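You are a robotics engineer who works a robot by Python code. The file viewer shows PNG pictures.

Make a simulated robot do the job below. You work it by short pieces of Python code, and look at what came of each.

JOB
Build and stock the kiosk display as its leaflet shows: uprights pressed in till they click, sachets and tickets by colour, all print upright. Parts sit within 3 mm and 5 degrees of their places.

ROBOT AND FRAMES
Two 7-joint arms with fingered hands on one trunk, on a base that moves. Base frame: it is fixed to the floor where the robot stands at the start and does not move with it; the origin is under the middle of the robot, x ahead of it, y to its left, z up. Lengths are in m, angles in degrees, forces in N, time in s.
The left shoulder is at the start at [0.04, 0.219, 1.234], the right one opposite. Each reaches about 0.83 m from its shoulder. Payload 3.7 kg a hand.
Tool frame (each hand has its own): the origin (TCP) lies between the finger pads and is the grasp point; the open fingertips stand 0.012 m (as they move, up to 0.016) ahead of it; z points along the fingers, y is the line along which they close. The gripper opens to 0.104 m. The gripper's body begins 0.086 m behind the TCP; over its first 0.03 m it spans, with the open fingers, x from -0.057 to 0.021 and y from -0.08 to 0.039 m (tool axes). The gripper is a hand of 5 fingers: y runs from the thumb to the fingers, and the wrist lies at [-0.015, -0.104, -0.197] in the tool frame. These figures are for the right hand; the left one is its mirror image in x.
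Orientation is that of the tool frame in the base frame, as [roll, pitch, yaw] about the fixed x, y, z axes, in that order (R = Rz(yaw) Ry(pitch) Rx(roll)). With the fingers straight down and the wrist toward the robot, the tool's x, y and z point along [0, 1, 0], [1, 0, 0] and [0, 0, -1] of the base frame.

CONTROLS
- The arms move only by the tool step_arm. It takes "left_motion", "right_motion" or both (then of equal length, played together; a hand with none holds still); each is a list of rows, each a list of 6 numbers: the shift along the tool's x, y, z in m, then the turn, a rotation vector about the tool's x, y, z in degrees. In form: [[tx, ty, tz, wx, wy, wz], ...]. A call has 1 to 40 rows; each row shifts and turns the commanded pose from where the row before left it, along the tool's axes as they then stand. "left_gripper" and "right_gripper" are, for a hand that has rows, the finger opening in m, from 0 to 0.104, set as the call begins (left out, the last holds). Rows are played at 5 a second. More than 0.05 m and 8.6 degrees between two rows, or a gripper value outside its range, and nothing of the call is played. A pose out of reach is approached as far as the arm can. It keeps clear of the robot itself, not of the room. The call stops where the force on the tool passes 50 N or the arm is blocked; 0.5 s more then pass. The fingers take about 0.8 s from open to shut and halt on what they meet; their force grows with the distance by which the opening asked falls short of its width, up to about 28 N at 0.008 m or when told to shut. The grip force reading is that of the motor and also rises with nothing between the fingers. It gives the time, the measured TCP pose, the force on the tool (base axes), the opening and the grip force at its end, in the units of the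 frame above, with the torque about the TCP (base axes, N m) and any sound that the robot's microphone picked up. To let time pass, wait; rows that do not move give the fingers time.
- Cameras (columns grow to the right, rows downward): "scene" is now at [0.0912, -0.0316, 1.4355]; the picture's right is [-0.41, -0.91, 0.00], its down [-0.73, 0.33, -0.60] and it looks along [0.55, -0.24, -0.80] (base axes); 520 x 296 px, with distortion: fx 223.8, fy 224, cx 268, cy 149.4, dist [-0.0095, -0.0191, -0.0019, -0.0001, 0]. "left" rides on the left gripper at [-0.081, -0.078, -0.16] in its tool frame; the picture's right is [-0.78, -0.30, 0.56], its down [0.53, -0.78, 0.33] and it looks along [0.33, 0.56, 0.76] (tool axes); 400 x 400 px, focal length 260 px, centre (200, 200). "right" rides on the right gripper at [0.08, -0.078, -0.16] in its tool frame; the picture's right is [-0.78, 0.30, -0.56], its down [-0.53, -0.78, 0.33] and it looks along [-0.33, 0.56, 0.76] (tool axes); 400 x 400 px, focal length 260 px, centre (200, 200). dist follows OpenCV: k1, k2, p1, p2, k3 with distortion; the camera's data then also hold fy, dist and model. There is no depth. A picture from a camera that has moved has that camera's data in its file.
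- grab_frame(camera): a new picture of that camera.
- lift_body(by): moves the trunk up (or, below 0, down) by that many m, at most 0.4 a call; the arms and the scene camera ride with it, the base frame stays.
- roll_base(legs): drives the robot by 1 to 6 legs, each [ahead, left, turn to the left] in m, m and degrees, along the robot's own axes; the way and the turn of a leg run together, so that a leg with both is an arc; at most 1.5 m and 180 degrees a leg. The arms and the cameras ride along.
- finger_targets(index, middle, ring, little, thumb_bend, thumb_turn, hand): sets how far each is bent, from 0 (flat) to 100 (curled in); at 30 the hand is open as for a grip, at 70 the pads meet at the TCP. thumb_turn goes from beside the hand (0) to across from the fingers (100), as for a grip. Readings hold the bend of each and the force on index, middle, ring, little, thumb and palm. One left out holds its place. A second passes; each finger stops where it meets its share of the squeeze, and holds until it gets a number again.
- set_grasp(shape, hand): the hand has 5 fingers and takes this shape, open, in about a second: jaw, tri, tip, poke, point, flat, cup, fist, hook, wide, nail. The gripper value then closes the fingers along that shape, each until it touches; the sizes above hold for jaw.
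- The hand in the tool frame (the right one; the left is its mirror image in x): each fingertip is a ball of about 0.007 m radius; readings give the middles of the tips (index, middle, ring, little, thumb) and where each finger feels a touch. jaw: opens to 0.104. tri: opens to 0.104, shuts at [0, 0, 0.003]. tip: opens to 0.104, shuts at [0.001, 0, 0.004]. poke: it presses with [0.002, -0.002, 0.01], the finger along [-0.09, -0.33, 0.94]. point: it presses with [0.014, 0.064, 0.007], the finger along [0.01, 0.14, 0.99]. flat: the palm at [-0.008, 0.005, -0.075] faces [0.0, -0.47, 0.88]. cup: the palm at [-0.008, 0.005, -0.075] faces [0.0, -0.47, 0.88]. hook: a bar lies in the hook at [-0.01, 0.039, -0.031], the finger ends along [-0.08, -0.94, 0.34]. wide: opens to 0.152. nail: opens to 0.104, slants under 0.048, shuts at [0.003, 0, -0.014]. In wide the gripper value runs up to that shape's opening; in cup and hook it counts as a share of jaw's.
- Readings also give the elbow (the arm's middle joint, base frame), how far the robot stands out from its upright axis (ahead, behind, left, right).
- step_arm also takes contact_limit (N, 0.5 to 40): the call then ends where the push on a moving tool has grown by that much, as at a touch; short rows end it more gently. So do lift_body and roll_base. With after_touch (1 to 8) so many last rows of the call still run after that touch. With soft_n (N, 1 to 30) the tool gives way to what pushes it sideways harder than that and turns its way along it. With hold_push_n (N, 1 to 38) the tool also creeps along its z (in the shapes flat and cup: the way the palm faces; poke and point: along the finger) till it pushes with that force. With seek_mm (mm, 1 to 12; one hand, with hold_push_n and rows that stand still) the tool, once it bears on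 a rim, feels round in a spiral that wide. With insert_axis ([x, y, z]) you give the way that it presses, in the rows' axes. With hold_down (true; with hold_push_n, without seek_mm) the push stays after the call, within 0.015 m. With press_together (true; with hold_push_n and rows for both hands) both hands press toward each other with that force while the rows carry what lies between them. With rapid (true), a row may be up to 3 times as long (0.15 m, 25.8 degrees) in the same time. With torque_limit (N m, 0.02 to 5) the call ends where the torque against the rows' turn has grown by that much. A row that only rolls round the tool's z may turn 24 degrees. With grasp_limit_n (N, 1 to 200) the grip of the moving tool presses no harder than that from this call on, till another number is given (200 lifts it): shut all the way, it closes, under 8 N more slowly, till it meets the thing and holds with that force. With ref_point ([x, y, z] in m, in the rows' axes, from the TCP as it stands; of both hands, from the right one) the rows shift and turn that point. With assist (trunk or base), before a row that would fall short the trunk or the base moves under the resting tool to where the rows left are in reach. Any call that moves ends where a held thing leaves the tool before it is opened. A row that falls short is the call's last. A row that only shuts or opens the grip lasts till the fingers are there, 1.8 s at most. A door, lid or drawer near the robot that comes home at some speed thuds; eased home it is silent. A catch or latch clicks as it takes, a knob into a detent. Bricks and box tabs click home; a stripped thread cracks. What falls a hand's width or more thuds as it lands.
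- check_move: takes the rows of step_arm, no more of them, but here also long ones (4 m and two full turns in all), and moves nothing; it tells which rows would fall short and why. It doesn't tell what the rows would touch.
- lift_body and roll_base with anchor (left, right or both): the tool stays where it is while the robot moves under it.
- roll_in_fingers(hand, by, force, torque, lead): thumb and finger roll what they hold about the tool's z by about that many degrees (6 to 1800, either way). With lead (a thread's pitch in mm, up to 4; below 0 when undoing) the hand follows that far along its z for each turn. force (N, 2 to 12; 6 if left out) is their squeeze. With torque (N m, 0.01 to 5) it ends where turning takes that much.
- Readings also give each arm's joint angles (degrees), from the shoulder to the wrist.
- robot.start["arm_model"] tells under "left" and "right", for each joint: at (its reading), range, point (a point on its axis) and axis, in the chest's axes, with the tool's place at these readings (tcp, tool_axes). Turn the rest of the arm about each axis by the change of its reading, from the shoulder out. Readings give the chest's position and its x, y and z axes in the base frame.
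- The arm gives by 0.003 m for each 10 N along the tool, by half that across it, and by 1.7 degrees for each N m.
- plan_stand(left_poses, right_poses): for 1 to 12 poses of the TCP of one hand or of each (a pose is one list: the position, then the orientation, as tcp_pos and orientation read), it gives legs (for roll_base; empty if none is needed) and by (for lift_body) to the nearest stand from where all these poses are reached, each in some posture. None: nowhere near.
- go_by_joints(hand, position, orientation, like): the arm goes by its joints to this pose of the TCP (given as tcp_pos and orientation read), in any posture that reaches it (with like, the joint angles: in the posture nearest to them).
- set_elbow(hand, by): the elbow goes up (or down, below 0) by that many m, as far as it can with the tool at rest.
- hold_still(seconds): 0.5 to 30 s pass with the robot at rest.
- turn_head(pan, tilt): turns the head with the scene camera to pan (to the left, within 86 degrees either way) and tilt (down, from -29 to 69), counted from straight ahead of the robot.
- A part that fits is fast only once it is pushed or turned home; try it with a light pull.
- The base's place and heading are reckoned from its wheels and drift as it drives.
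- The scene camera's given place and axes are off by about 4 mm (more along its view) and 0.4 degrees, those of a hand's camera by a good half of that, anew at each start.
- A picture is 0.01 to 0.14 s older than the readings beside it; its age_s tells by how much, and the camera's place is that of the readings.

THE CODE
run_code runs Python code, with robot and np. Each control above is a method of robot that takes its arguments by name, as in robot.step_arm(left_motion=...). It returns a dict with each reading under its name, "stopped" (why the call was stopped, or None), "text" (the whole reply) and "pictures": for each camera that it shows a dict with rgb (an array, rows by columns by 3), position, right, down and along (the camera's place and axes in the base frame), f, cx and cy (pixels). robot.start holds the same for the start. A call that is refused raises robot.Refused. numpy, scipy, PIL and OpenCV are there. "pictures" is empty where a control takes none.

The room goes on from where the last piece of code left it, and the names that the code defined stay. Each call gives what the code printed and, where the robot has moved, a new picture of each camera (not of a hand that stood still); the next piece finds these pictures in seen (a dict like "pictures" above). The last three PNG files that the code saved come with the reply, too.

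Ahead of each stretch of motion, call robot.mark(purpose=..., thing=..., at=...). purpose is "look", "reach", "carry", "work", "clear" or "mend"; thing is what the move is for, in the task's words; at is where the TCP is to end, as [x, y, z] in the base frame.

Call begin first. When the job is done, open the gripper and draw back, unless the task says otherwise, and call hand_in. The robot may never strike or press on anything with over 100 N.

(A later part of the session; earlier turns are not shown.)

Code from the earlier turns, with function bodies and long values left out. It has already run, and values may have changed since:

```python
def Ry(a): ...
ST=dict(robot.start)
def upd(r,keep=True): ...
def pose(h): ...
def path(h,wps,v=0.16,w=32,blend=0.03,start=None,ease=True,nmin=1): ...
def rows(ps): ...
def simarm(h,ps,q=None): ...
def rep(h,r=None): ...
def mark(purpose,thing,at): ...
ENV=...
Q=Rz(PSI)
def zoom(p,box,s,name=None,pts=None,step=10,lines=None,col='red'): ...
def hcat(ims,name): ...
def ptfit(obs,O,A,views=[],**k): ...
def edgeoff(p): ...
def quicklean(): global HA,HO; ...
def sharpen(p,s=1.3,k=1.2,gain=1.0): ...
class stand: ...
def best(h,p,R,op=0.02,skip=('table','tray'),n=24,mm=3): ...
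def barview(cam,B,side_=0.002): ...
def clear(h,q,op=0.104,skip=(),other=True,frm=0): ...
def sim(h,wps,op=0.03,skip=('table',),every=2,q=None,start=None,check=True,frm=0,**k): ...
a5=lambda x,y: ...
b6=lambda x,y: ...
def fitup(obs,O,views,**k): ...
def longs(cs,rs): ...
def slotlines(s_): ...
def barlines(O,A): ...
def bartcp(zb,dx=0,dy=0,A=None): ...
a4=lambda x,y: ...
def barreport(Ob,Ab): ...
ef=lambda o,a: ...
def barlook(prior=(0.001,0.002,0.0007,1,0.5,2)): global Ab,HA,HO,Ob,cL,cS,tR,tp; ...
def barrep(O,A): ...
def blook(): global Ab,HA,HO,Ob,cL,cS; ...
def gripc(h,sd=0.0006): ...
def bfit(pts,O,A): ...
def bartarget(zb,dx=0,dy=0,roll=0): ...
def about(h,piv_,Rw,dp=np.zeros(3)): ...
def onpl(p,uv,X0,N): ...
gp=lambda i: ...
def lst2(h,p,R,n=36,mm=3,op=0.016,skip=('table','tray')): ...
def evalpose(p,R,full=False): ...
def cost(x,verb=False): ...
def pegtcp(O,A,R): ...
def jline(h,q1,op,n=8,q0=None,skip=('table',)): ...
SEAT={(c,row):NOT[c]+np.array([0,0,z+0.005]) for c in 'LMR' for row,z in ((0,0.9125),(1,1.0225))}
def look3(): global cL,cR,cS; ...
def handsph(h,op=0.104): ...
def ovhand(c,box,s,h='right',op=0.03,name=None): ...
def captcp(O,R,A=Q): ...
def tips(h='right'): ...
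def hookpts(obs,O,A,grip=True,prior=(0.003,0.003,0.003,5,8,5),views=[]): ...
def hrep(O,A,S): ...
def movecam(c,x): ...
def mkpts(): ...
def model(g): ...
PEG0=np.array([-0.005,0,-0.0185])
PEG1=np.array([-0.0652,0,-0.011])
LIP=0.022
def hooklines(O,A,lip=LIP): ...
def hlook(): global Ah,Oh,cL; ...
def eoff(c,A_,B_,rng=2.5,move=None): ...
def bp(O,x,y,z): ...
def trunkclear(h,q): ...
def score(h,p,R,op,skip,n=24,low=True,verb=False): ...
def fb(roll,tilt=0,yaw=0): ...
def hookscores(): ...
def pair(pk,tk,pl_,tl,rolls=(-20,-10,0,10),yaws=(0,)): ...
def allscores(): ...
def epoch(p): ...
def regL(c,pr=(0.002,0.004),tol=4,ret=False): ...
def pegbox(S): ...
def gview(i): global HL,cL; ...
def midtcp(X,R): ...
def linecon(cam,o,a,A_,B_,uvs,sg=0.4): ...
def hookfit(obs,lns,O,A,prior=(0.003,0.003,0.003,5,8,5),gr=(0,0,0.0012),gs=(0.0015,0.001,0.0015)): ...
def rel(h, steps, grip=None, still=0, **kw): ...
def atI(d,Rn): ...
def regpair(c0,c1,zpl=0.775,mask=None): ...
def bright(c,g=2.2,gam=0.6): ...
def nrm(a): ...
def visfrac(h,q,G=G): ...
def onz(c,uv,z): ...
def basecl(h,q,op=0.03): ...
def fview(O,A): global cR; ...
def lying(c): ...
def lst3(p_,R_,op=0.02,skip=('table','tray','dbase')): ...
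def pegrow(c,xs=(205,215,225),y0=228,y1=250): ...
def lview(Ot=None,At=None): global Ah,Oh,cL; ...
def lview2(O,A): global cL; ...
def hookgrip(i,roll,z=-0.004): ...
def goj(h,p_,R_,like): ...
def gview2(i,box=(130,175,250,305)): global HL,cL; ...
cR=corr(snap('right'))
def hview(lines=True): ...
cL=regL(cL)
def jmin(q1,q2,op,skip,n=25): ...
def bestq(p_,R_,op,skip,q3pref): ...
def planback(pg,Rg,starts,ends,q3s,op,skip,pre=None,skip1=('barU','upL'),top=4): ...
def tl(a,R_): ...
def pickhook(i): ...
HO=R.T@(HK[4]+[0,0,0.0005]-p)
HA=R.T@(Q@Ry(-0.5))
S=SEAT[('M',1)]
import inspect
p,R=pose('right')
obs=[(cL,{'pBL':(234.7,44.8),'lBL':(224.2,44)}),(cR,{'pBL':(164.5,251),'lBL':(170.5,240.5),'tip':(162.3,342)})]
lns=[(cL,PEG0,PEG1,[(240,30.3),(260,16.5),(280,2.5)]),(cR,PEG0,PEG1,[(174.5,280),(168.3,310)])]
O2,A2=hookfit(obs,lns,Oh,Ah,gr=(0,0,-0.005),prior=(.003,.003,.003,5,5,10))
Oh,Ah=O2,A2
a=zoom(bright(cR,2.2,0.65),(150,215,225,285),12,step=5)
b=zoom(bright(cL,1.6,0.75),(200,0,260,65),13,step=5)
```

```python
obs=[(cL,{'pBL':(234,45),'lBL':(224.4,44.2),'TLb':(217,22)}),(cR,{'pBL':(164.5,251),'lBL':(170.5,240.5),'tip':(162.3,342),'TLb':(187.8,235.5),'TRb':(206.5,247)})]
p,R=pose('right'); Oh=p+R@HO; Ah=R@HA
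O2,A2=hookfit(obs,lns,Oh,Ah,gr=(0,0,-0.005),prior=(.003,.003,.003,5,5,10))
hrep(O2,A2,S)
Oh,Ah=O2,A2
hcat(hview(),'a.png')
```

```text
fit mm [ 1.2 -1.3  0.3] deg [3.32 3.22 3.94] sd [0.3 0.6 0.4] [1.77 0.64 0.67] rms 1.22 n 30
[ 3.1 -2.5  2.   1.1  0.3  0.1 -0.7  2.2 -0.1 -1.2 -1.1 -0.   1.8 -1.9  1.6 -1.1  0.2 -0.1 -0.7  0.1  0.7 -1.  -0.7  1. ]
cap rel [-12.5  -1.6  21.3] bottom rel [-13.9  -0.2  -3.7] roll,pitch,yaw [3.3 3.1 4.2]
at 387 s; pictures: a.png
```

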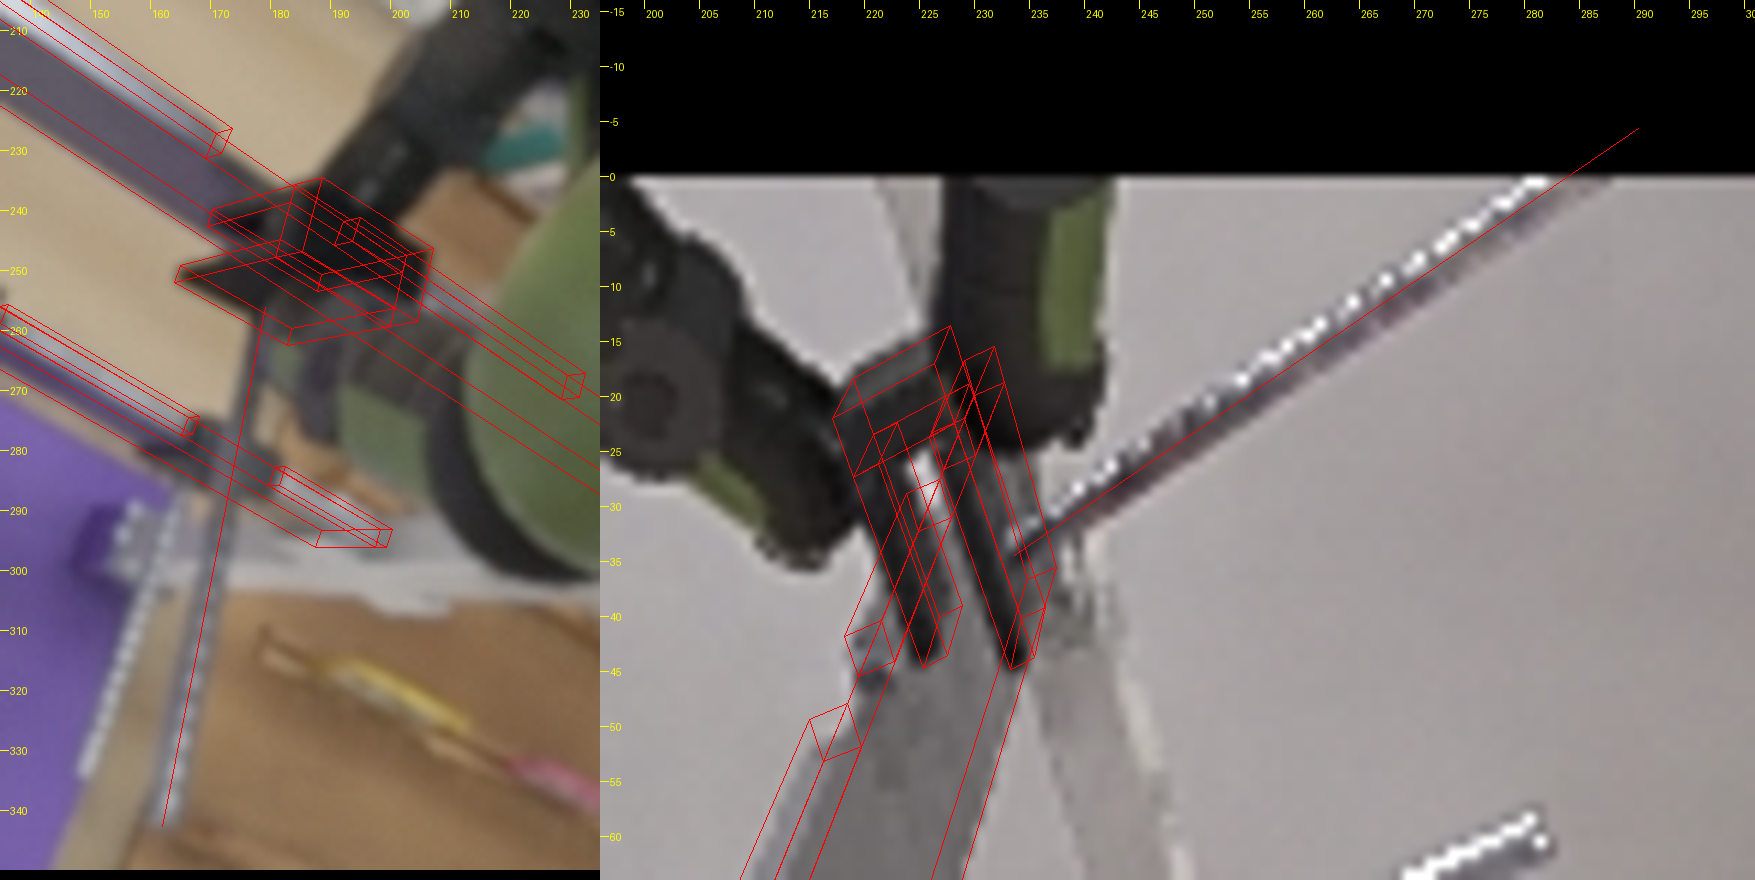

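```python
p,R=pose('right'); HO=R.T@(O2-p); HA=R.T@A2
piv=O2+A2@np.array([0,0,-0.025])
mark('carry','hook 5 to the upper middle notch',p+Q@np.array([0.0125,0.001,-0.021]))
r=rel('right',[[5,0.2,-1.2,-2.3,-2.5,-2.7],[13.3,0.2,-2.0,-2.3,-2.5,-2.7]],piv=piv,v=0.025,contact_limit=2.5)
hlook()
```

```text
right t 389.0 stop: None p [0.5907, -0.0592, 1.0442] o [177.7, 8.3, 84.8] F [0.9, -0.5, 0.5] M [0.0, -0.02, 0.02] w 0.0073 g 7.5 ff [5.7, 0.0, 0.1, 0.1, 5.6, 0.0] 
   q [54.0, 15.6, -45.9, 110.4, 20.9, -108.9, 39.7] E [0.3353, -0.2296, 1.0668]
   >> right joints allow a turn about the tool's z of: [130.0, -200.0]
regL n 102 [ 0.62 -0.66 -0.2  -0.03  0.01  0.02] med 0.11
cap rel [-1.6  0.4 18.2] bottom rel [-1.7  0.7 -6.8] roll,pitch,yaw [0.8 0.4 1.3]
[0.0013, 0.01, 0.0041] [0.0002, -0.0105, 0.0021] [5.7, 0.0, 0.1, 0.1, 5.6, 0.0]
at 389 s; pictures: scene, right, a.png, b.png
```

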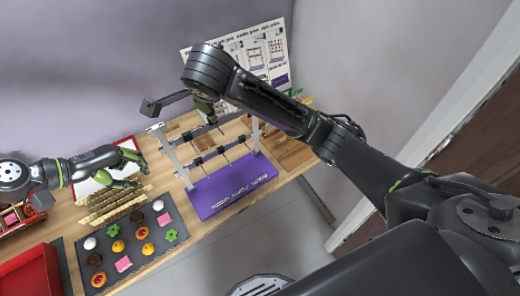

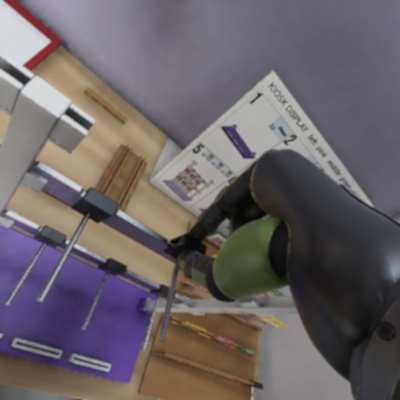

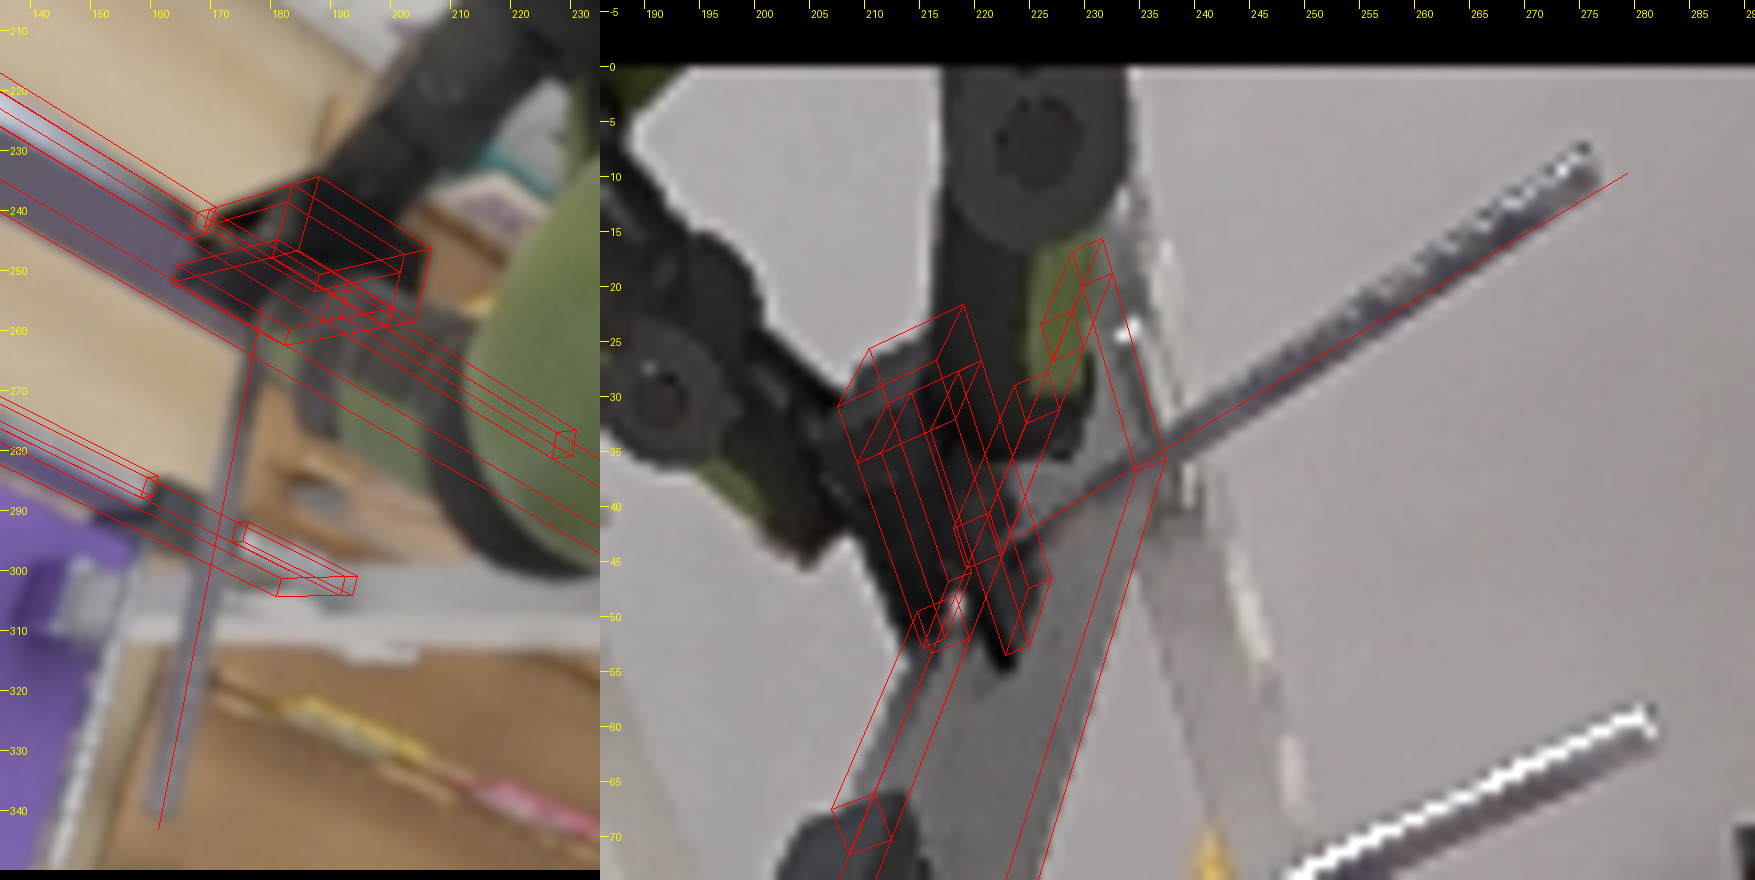

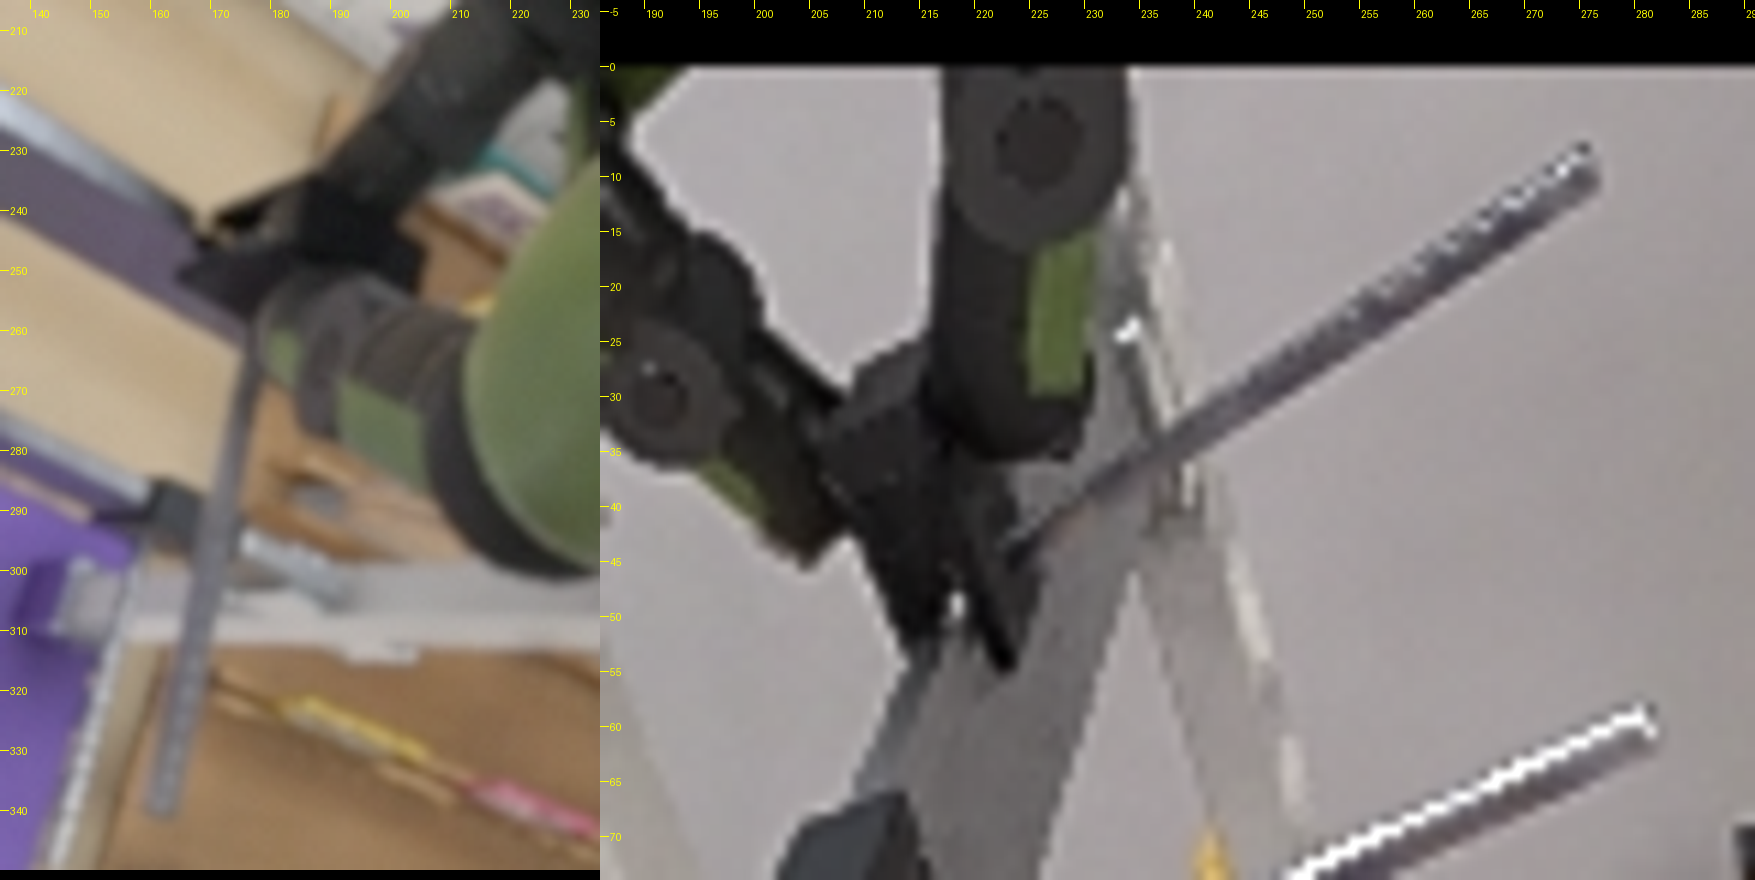

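```python
obs=[(cL,{'pBL':(223,55.3),'lBL':(213.7,53.6),'tip':(276.4,8.8)}),(cR,{'pBL':(164.5,251),'lBL':(170.3,241),'tip':(162,341.5),'TLb':(187.5,235),'TRb':(205.5,246.5)})]
lns=[(cL,PEG0,PEG1,[(230,39),(250,26),(270,13)])]
O2,A2=hookfit(obs,lns,Oh,Ah,gr=(0,0,-0.005),prior=(.003,.003,.003,3,5,10))
hrep(O2,A2,S)
```

```text
fit mm [ 1.  -0.3 -0.5] deg [-1.43  2.31 -1.45] sd [0.3 0.6 0.4] [1.8  0.52 0.61] rms 1.87 n 28
[ 4.2 -4.6  3.4  0.1  3.3 -0.2 -1.   2.7 -0.2 -1.6  0.  -0.6  1.3 -3.1  3.1 -1.3 -0.2 -0.4 -0.6 -0.9  0.2  1.1]
cap rel [-0.5  0.1 17.7] bottom rel [-1.7 -0.2 -7.3] roll,pitch,yaw [-0.6  2.7 -0.2]
at 389 s; pictures: none, as the robot has not moved
```

```python
p,R=pose('right'); HO=R.T@(O2-p); HA=R.T@A2
piv=O2+A2@np.array([0,0,-0.022])
mark('carry','hook 5 onto the upper bar',p+Q@np.array([0.001,0,-0.007]))
r=rel('right',[[1.0,0,-1.0,0,-1.5,0],[1.0,0,-7,0,-1.5,0]],piv=piv,v=0.02,contact_limit=2.5)
hlook()
```

```text
right t 390.5 stop: None p [0.5928, -0.0578, 1.0356] o [176.7, 8.2, 84.6] F [0.6, -0.2, -1.2] M [0.0, -0.02, -0.06] w 0.0073 g 7.5 ff [5.6, 0.0, 0.0, 0.0, 5.6, 0.0] 
   q [52.7, 16.2, -46.4, 111.2, 19.6, -107.4, 40.2] E [0.332, -0.2305, 1.0536]
   >> right joints allow a turn about the tool's z of: [20.0, -210.0]
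regL n 100 [ 0.78 -0.63 -0.24 -0.03  0.03  0.02] med 0.16
cap rel [1.5 1.6 9.1] bottom rel [  0.8   1.3 -15.9] roll,pitch,yaw [-0.6  1.7 -0.2]
[0.0013, 0.01, 0.0041] [0.0002, -0.0105, 0.0021] [5.6, 0.0, 0.0, 0.0, 5.6, 0.0]
at 391 s; pictures: scene, right, a.png, b.png
```

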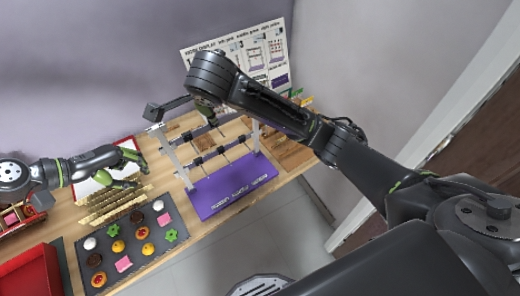

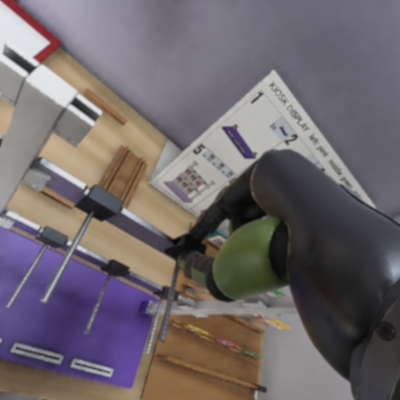

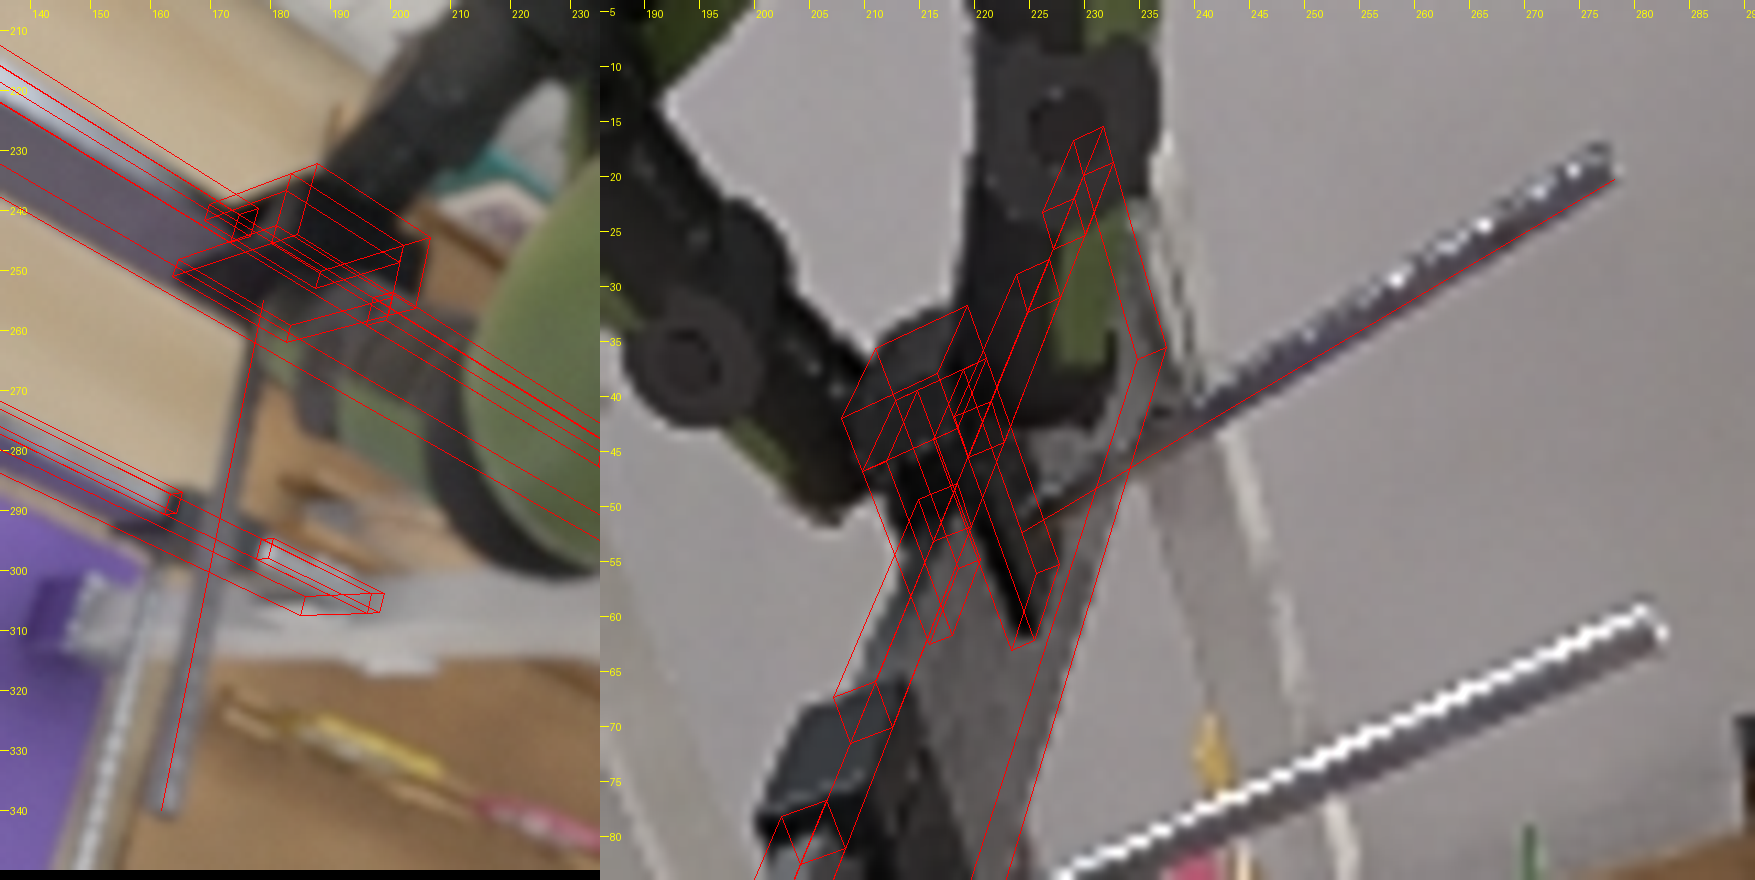

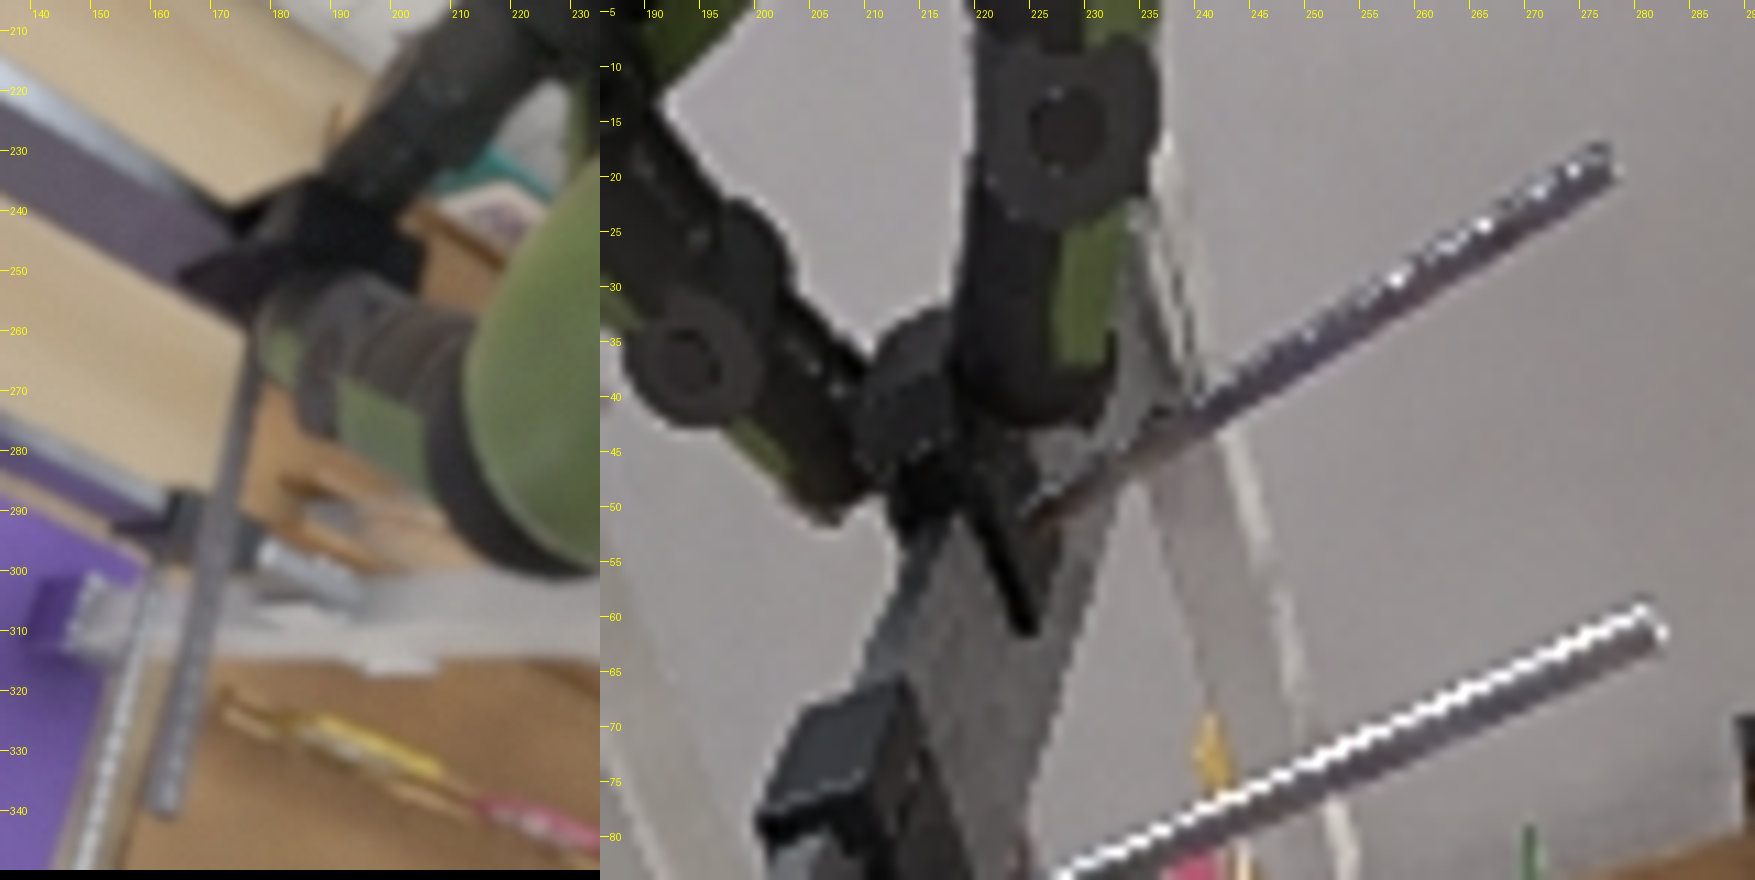

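```python
p,R=pose('right')
mark('carry','hook 5 onto the upper bar',p+Q@np.array([0,0,-0.011]))
r=rel('right',[[0,-0.5,-3],[0,-0.5,-11.5]],v=0.02,contact_limit=2.8)
hlook()
```

```text
right t 392.1 stop: None p [0.5919, -0.0586, 1.0248] o [176.7, 8.1, 84.7] F [-0.1, 0.0, 0.6] M [0.03, 0.04, -0.03] w 0.0088 g 7.1 ff [6.8, 0.1, 0.1, 0.1, 7.0, 0.0] 
   q [51.4, 16.6, -46.9, 111.2, 18.8, -106.0, 40.4] E [0.328, -0.2286, 1.0526]
   >> right joints allow a turn about the tool's z of: [20.0, -210.0]
regL n 102 [ 0.74 -0.53 -0.4  -0.06  0.03  0.01] med 0.13
cap rel [ 0.6  0.8 -1.7] bottom rel [ -0.1   0.6 -26.7] roll,pitch,yaw [-0.5  1.7 -0.1]
[0.0006, 0.0086, 0.0039] [0.0002, -0.0105, 0.0021] [6.8, 0.1, 0.1, 0.1, 7.0, 0.0]
at 392 s; pictures: scene, right, a.png, b.png
```

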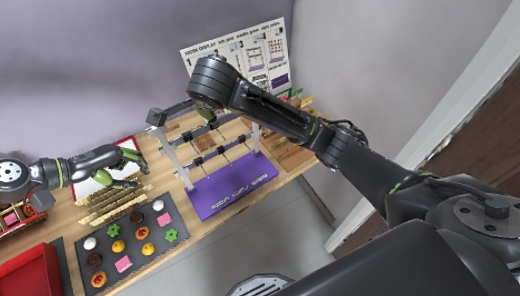

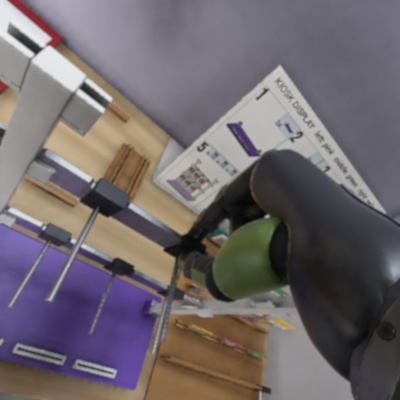

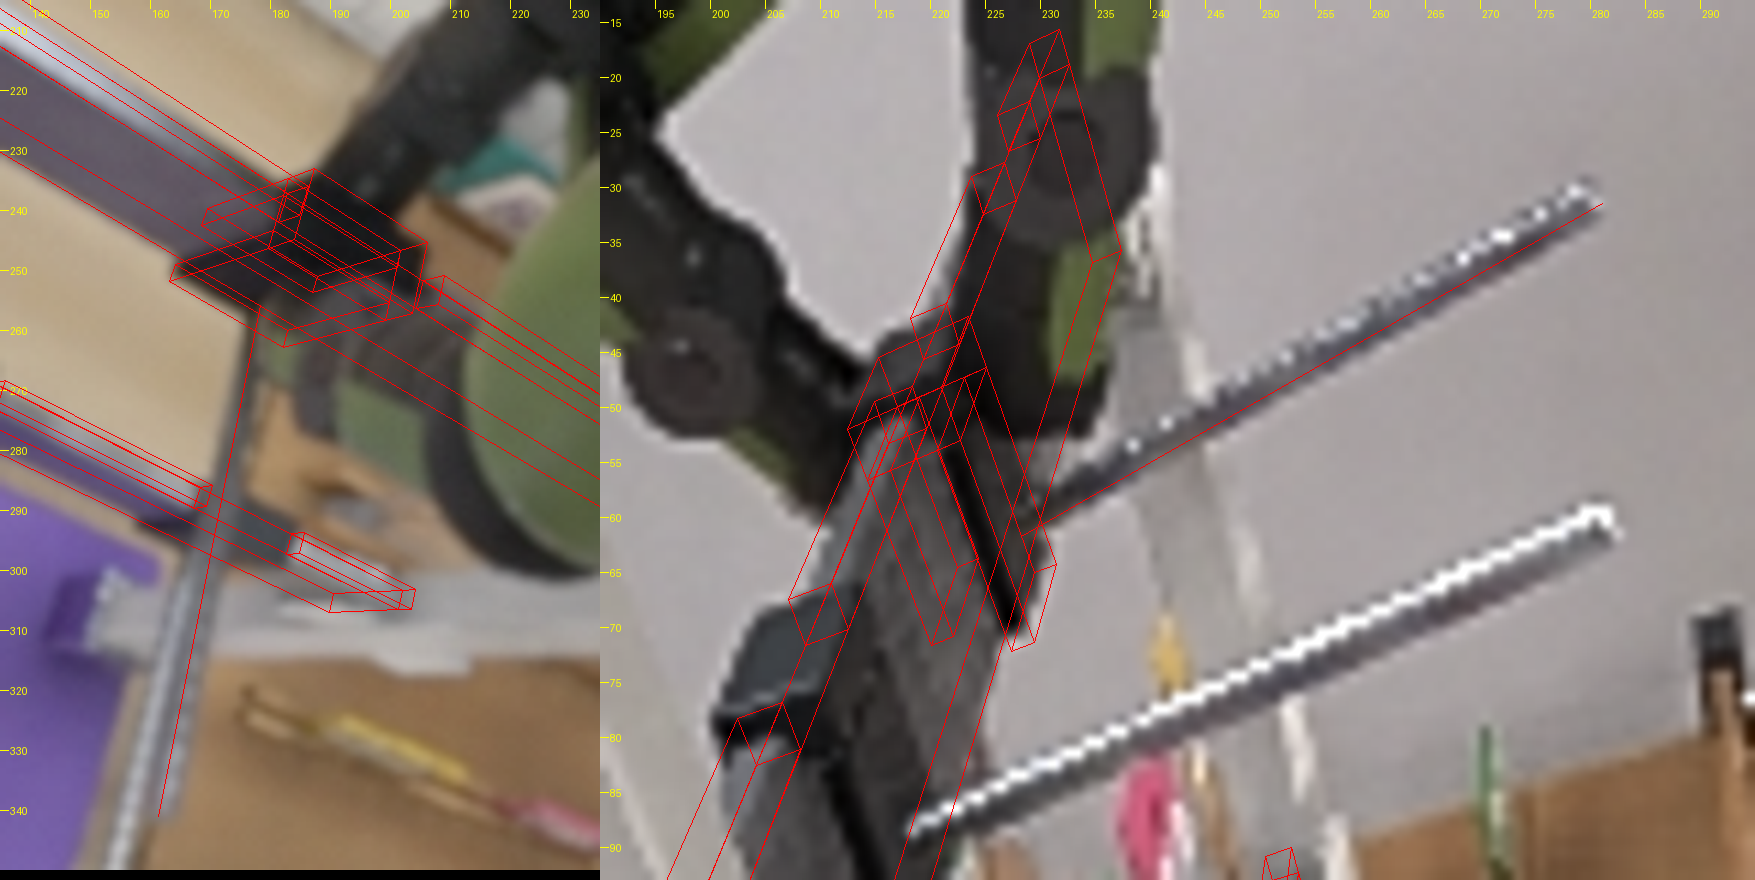

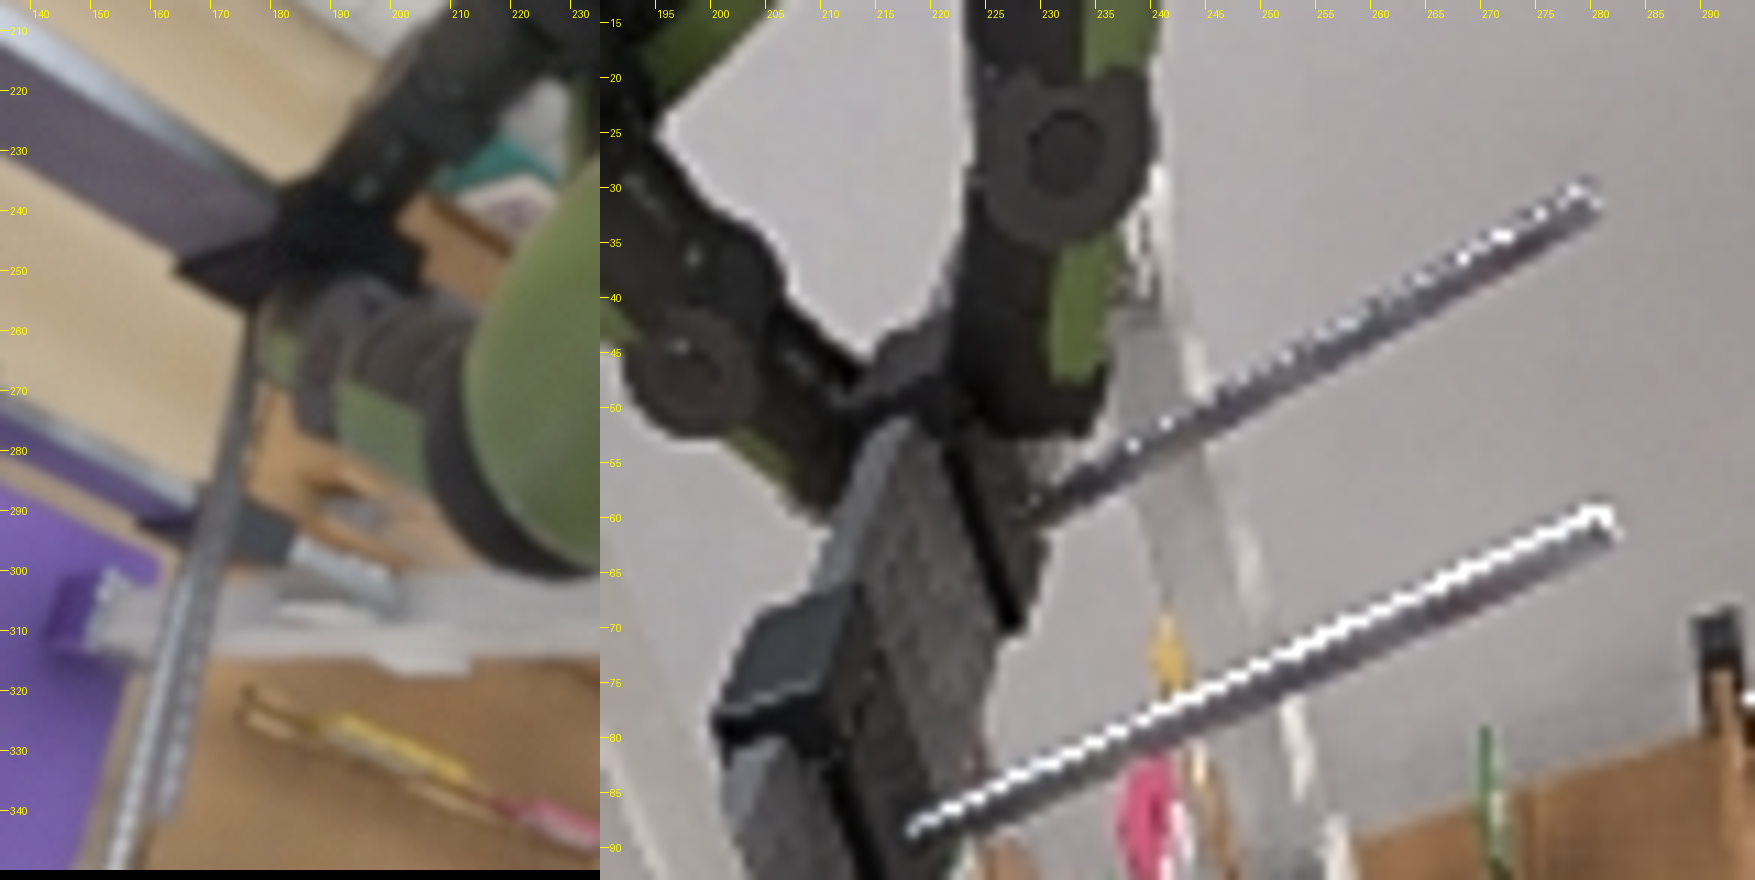

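```python
ENV['pegM1']=pegbox(SEAT[('M',1)])
pg,Rg=hookgrip(5,-20); pa=pg+[0,0,0.05]
p,R=pose('right')
W=[(p+[0,0,0.026],R),(np.array([0.53,-0.04,1.062]),tl(10,fb(-10))),(np.array([0.48,-0.02,1.06]),tl(12,Rg))]
q1,_=sim('right',W,op=0.022,skip=('table','barU','pegM1'),v=0.14,every=1)
for q3 in (25,35,45,50):
    q2=bestq(pa,Rg,0.022,(),q3); print(q3,q2.round(),jmin(q1,q2,0.022,('table','hook5')))
    o=simarm('right',path('right',[(pg,Rg)],start=(pa,Rg),v=0.05),q2); print('   ',o[-1][0].round(),min(clear('right',o_[0],0.022,('table','tray','hook5')) for o_ in o))
```

```text
8 rows: every row is in reach
   [ 0.592 -0.059  1.025] [  51   17  -47  111   19 -105   40] e0.000 E [ 0.33 -0.23  1.05] (0.058, 'upR:10')
   [ 0.592 -0.059  1.03 ] [  52   17  -47  111   19 -106   40] e0.000 E [ 0.33 -0.23  1.06] (0.058, 'upR:10')
   [ 0.591 -0.058  1.045] [  53   16  -46  111   20 -108   40] e0.000 E [ 0.34 -0.23  1.06] (0.06, 'upR:10')
   [ 0.573 -0.053  1.054] [  53   17  -46  116   19 -111   41] e0.000 E [ 0.33 -0.23  1.06] (0.063, 'pegL1:12')
   [ 0.548 -0.045  1.059] [  52   17  -48  124   17 -114   43] e0.000 E [ 0.33 -0.23  1.05] (0.059, 'pegL1:12')
   [ 0.523 -0.037  1.061] [  62   23  -62  129   24 -114   57] e0.004 E [ 0.34 -0.26  1.1 ] (0.055, 'pegL1:0')
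   [ 0.499 -0.028  1.061] [  79   24  -81  133   35 -114   77] e0.000 E [ 0.36 -0.27  1.18] (0.051, 'pegL1:0')
   [ 0.485 -0.022  1.06 ] [  89   21  -91  134   41 -114   87] e0.000 E [ 0.38 -0.26  1.23] (0.052, 'pegL1:0')
   [ 0.48 -0.02  1.06] [  92   20  -94  135   43 -114   90] e0.000 E [ 0.38 -0.25  1.24] (0.053, 'pegL1:0')
25 [ 23.  19.  25.  79.  17. -68. -47.] ((0.025, 'post:27', np.float64(1.0)), 0.071)
    [ 22.  18.  25.  72.  18. -59. -49.] (0.022, 'tickets:1')
35 [ 28.  11.  36.  79.   9. -70. -57.] ((0.042, 'rwall:10', np.float64(1.0)), 0.071)
    [ 26.  11.  37.  72.  11. -62. -59.] (0.022, 'tickets:1')
45 [ 32.   6.  43.  79.   4. -71. -64.] ((0.042, 'rwall:10', np.float64(1.0)), 0.071)
    [ 30.   6.  44.  72.   6. -63. -66.] (0.022, 'tickets:1')
50 [ 37.   2.  51.  79.  -1. -71. -71.] ((0.042, 'rwall:10', np.float64(1.0)), 0.071)
    [ 34.   3.  52.  72.   1. -63. -73.] (0.022, 'tickets:1')
at 392 s; pictures: scene
```

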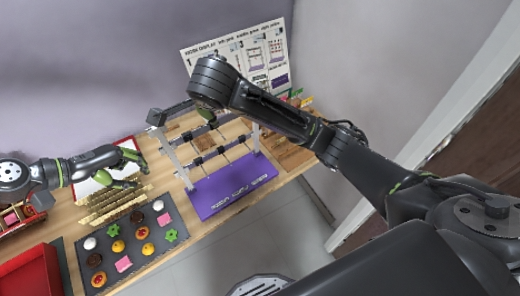

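```python
starts=[((x,y,z),tl(t,fb(r_))) for x,y,z in [(0.50,-0.06,1.055),(0.49,-0.08,1.05),(0.49,-0.03,1.055),(0.48,-0.10,1.04)] for t in (15,25) for r_ in (-20,-10)]
b=planback(pg,Rg,starts,[(pa,Rg)],[35,45],0.022,('table','hook5','tray'),pre=[(p+[0,0,0.026],R)],skip1=('barU','pegM1'),top=14)
```

```text
0.003 (0.073, (0.003, 'upR:12', np.float64(0.33)), 0.073, 0.054) [ 0.5   -0.06   1.055] [  42.   28.  -56.  143.   -2. -107.   49.] [ 0.522 -0.483  0.85 ] [ 32.   6.  43.  79.   4. -71. -64.]
0.003 (0.068, (0.003, 'upR:12', np.float64(0.33)), 0.096, 0.054) [ 0.49 -0.08  1.05] [  43.   29.  -48.  141.   12. -112.   45.] [ 0.522 -0.483  0.85 ] [ 32.   6.  43.  79.   4. -71. -64.]
0.002 (0.085, (0.002, 'upR:12', np.float64(0.33)), 0.097, 0.054) [ 0.5   -0.06   1.055] [  46.   24.  -51.  139.   11. -114.   46.] [ 0.522 -0.483  0.85 ] [ 32.   6.  43.  79.   4. -71. -64.]
0.0 (0.098, (0.0, 'upR:12', np.float64(0.33)), 0.054, 0.054) [ 0.49  -0.03   1.055] [  44.   22.  -62.  143.   -6. -113.   51.] [ 0.522 -0.483  0.85 ] [ 32.   6.  43.  79.   4. -71. -64.]
-0.006 (0.098, (-0.006, 'upR:12', np.float64(0.33)), 0.054, 0.043) [ 0.49  -0.03   1.055] [  44.   22.  -62.  143.   -6. -113.   51.] [ 0.522 -0.483  0.85 ] [ 28.  11.  36.  79.   9. -70. -57.]
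-0.007 (0.085, (-0.007, 'upR:12', np.float64(0.33)), 0.097, 0.043) [ 0.5   -0.06   1.055] [  46.   24.  -51.  139.   11. -114.   46.] [ 0.522 -0.483  0.85 ] [ 28.  11.  36.  79.   9. -70. -57.]
-0.007 (0.068, (-0.007, 'upR:0', np.float64(0.25)), 0.096, 0.043) [ 0.49 -0.08  1.05] [  43.   29.  -48.  141.   12. -112.   45.] [ 0.522 -0.483  0.85 ] [ 28.  11.  36.  79.   9. -70. -57.]
-0.008 (0.073, (-0.008, 'upR:12', np.float64(0.33)), 0.073, 0.043) [ 0.5   -0.06   1.055] [  42.   28.  -56.  143.   -2. -107.   49.] [ 0.522 -0.483  0.85 ] [ 28.  11.  36.  79.   9. -70. -57.]
at 392 s; pictures: none, as the robot has not moved
```

```python
starts=[((x,y,z),tl(t,fb(-20))) for x,y,z in [(0.48,-0.02,1.06),(0.47,-0.06,1.055),(0.46,-0.09,1.05),(0.46,-0.12,1.04),(0.47,-0.10,1.05)] for t in (12,20,28)]
b=planback(pg,Rg,starts,[(pa,Rg)],[45],0.022,('table','hook5','tray'),pre=[(p+[0,0,0.026],R)],skip1=('barU','pegM1'),top=14)
```

```text
Traceback (most recent call last):
  File "code273", line 2, in <module>
    b=planback(pg,Rg,starts,[(pa,Rg)],[45],0.022,('table','hook5','tray'),pre=[(p+[0,0,0.026],R)],skip1=('barU','pegM1'),top=14)
  File "code257", line 18, in planback
    return out[0]
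           ~~~^^^
IndexError: list index out of range
at 392 s; pictures: none, as the robot has not moved
```

```python
def gocat(h,segs,grip=None,still=0,**kw):
    st=pose(h); rw=[]
    for wps,k in segs:
        ps=path(h,wps,start=st,**k); rw+=rows(ps); st=ps[-1]
    rw+=[[0.]*6]*still; assert len(rw)<=40,len(rw)
    a={h+'_motion':rw}
    if grip is not None: a[h+'_gripper']=grip
    r=upd(robot.step_arm(**a,**kw)); rep(h,r); return r
p,R=pose('right')
mark('clear','hook 5',W[-1][0])
r=gocat('right',[([(p+[0,0,0.024],R)],dict(v=0.05)),(W[1:],dict(v=0.14))],grip=0.022)
q1=np.array(ST['right_joint angles'])
for q3 in (35,45,50):
    q2=bestq(pa,Rg,0.022,(),q3); print(q3,q2.round(),jmin(q1,q2,0.022,('table','hook5')))
look3(); cL=regL(cL); S=SEAT[('M',1)]
hcat([zoom(cL,(185,15,295,100),9,step=10,lines=hooklines(S,Q@Ry(-2)))],'a.png')
```

```text
right t 394.9 stop: None p [0.4802, -0.0235, 1.0612] o [167.1, 19.7, 83.3] F [-0.1, 0.1, 0.7] M [0.04, -0.05, 0.01] w 0.0241 g 0.1 ff [0.0, 0.1, 0.1, 0.1, 0.1, 0.0] 
   q [90.2, 19.6, -92.9, 134.9, 41.6, -115.5, 89.5] E [0.3796, -0.2554, 1.2351]
   >> right joints allow a turn about the tool's z of: [70.0, -260.0]
35 [ 28.  11.  36.  79.   9. -70. -57.] ((0.042, 'rwall:10', np.float64(1.0)), 0.068)
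45 [ 32.   6.  43.  79.   4. -71. -64.] ((0.042, 'rwall:10', np.float64(1.0)), 0.068)
50 [ 36.   2.  51.  79.  -1. -71. -71.] ((0.042, 'rwall:10', np.float64(1.0)), 0.068)
regL n 103 [ 0.71  0.05 -0.3  -0.04  0.02  0.09] med 0.12
at 395 s; pictures: scene, right, a.png
```

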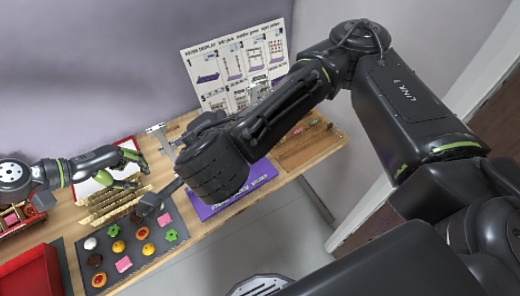

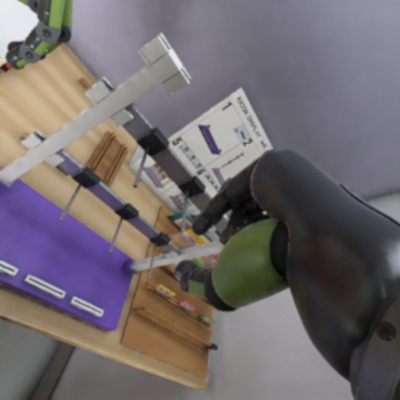

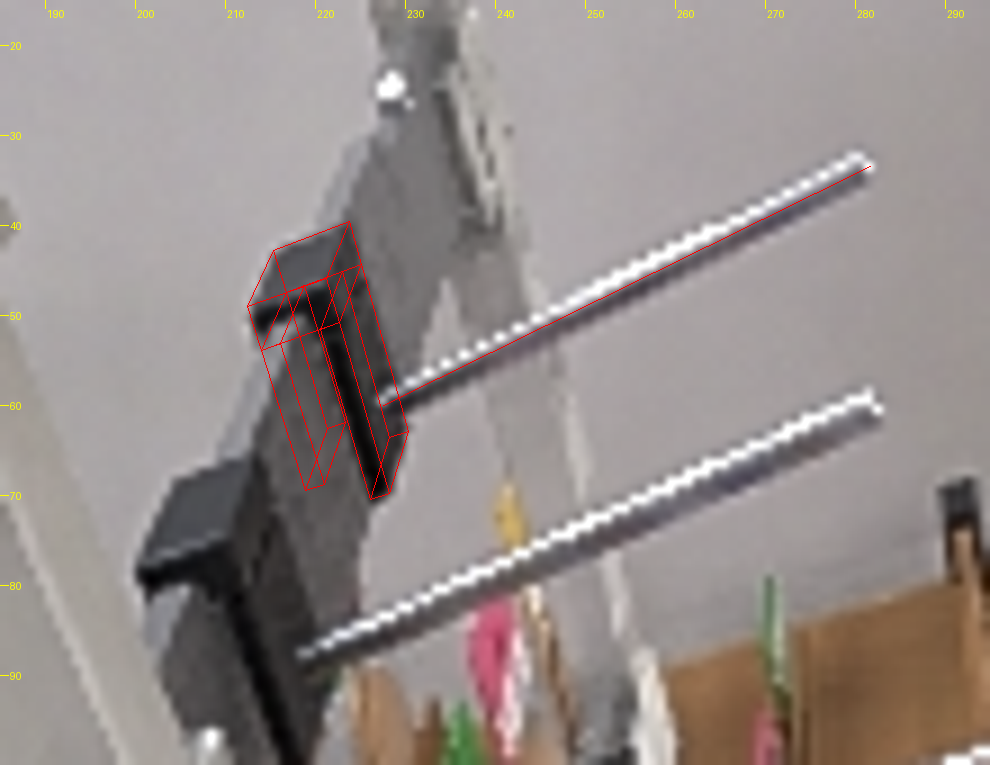

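```python
q2=bestq(pa,Rg,0.022,(),45)
mark('reach','hook 6',pa)
r=goj('right',pa,Rg,q2)
gview2(5,(110,190,250,320))
```

```text
right t 399.8 stop: None p [0.5216, -0.4823, 0.8507] o [-180.0, 20.0, 87.7] F [-1.0, -0.6, -0.4] M [-0.01, 0.02, -0.01] w 0.0241 g 0.1 ff [0.0, 0.0, 0.1, 0.0, 0.0, 0.0] 
   q [30.7, 7.1, 41.1, 80.2, 5.2, -71.5, -61.7] E [0.2601, -0.1893, 0.973]
regL n 102 [ 0.8  -0.16 -0.21 -0.03 -0.02  0.06] med 0.11
[[ 18.2   0.2  45.5]
 [-18.7   1.1  48. ]] [0.0002, 0.0176, 0.0044] [0.0001, -0.0193, 0.0018] [0.0, 0.0, 0.1, 0.0, 0.0, 0.0]
at 400 s; pictures: scene, right, a.png
```

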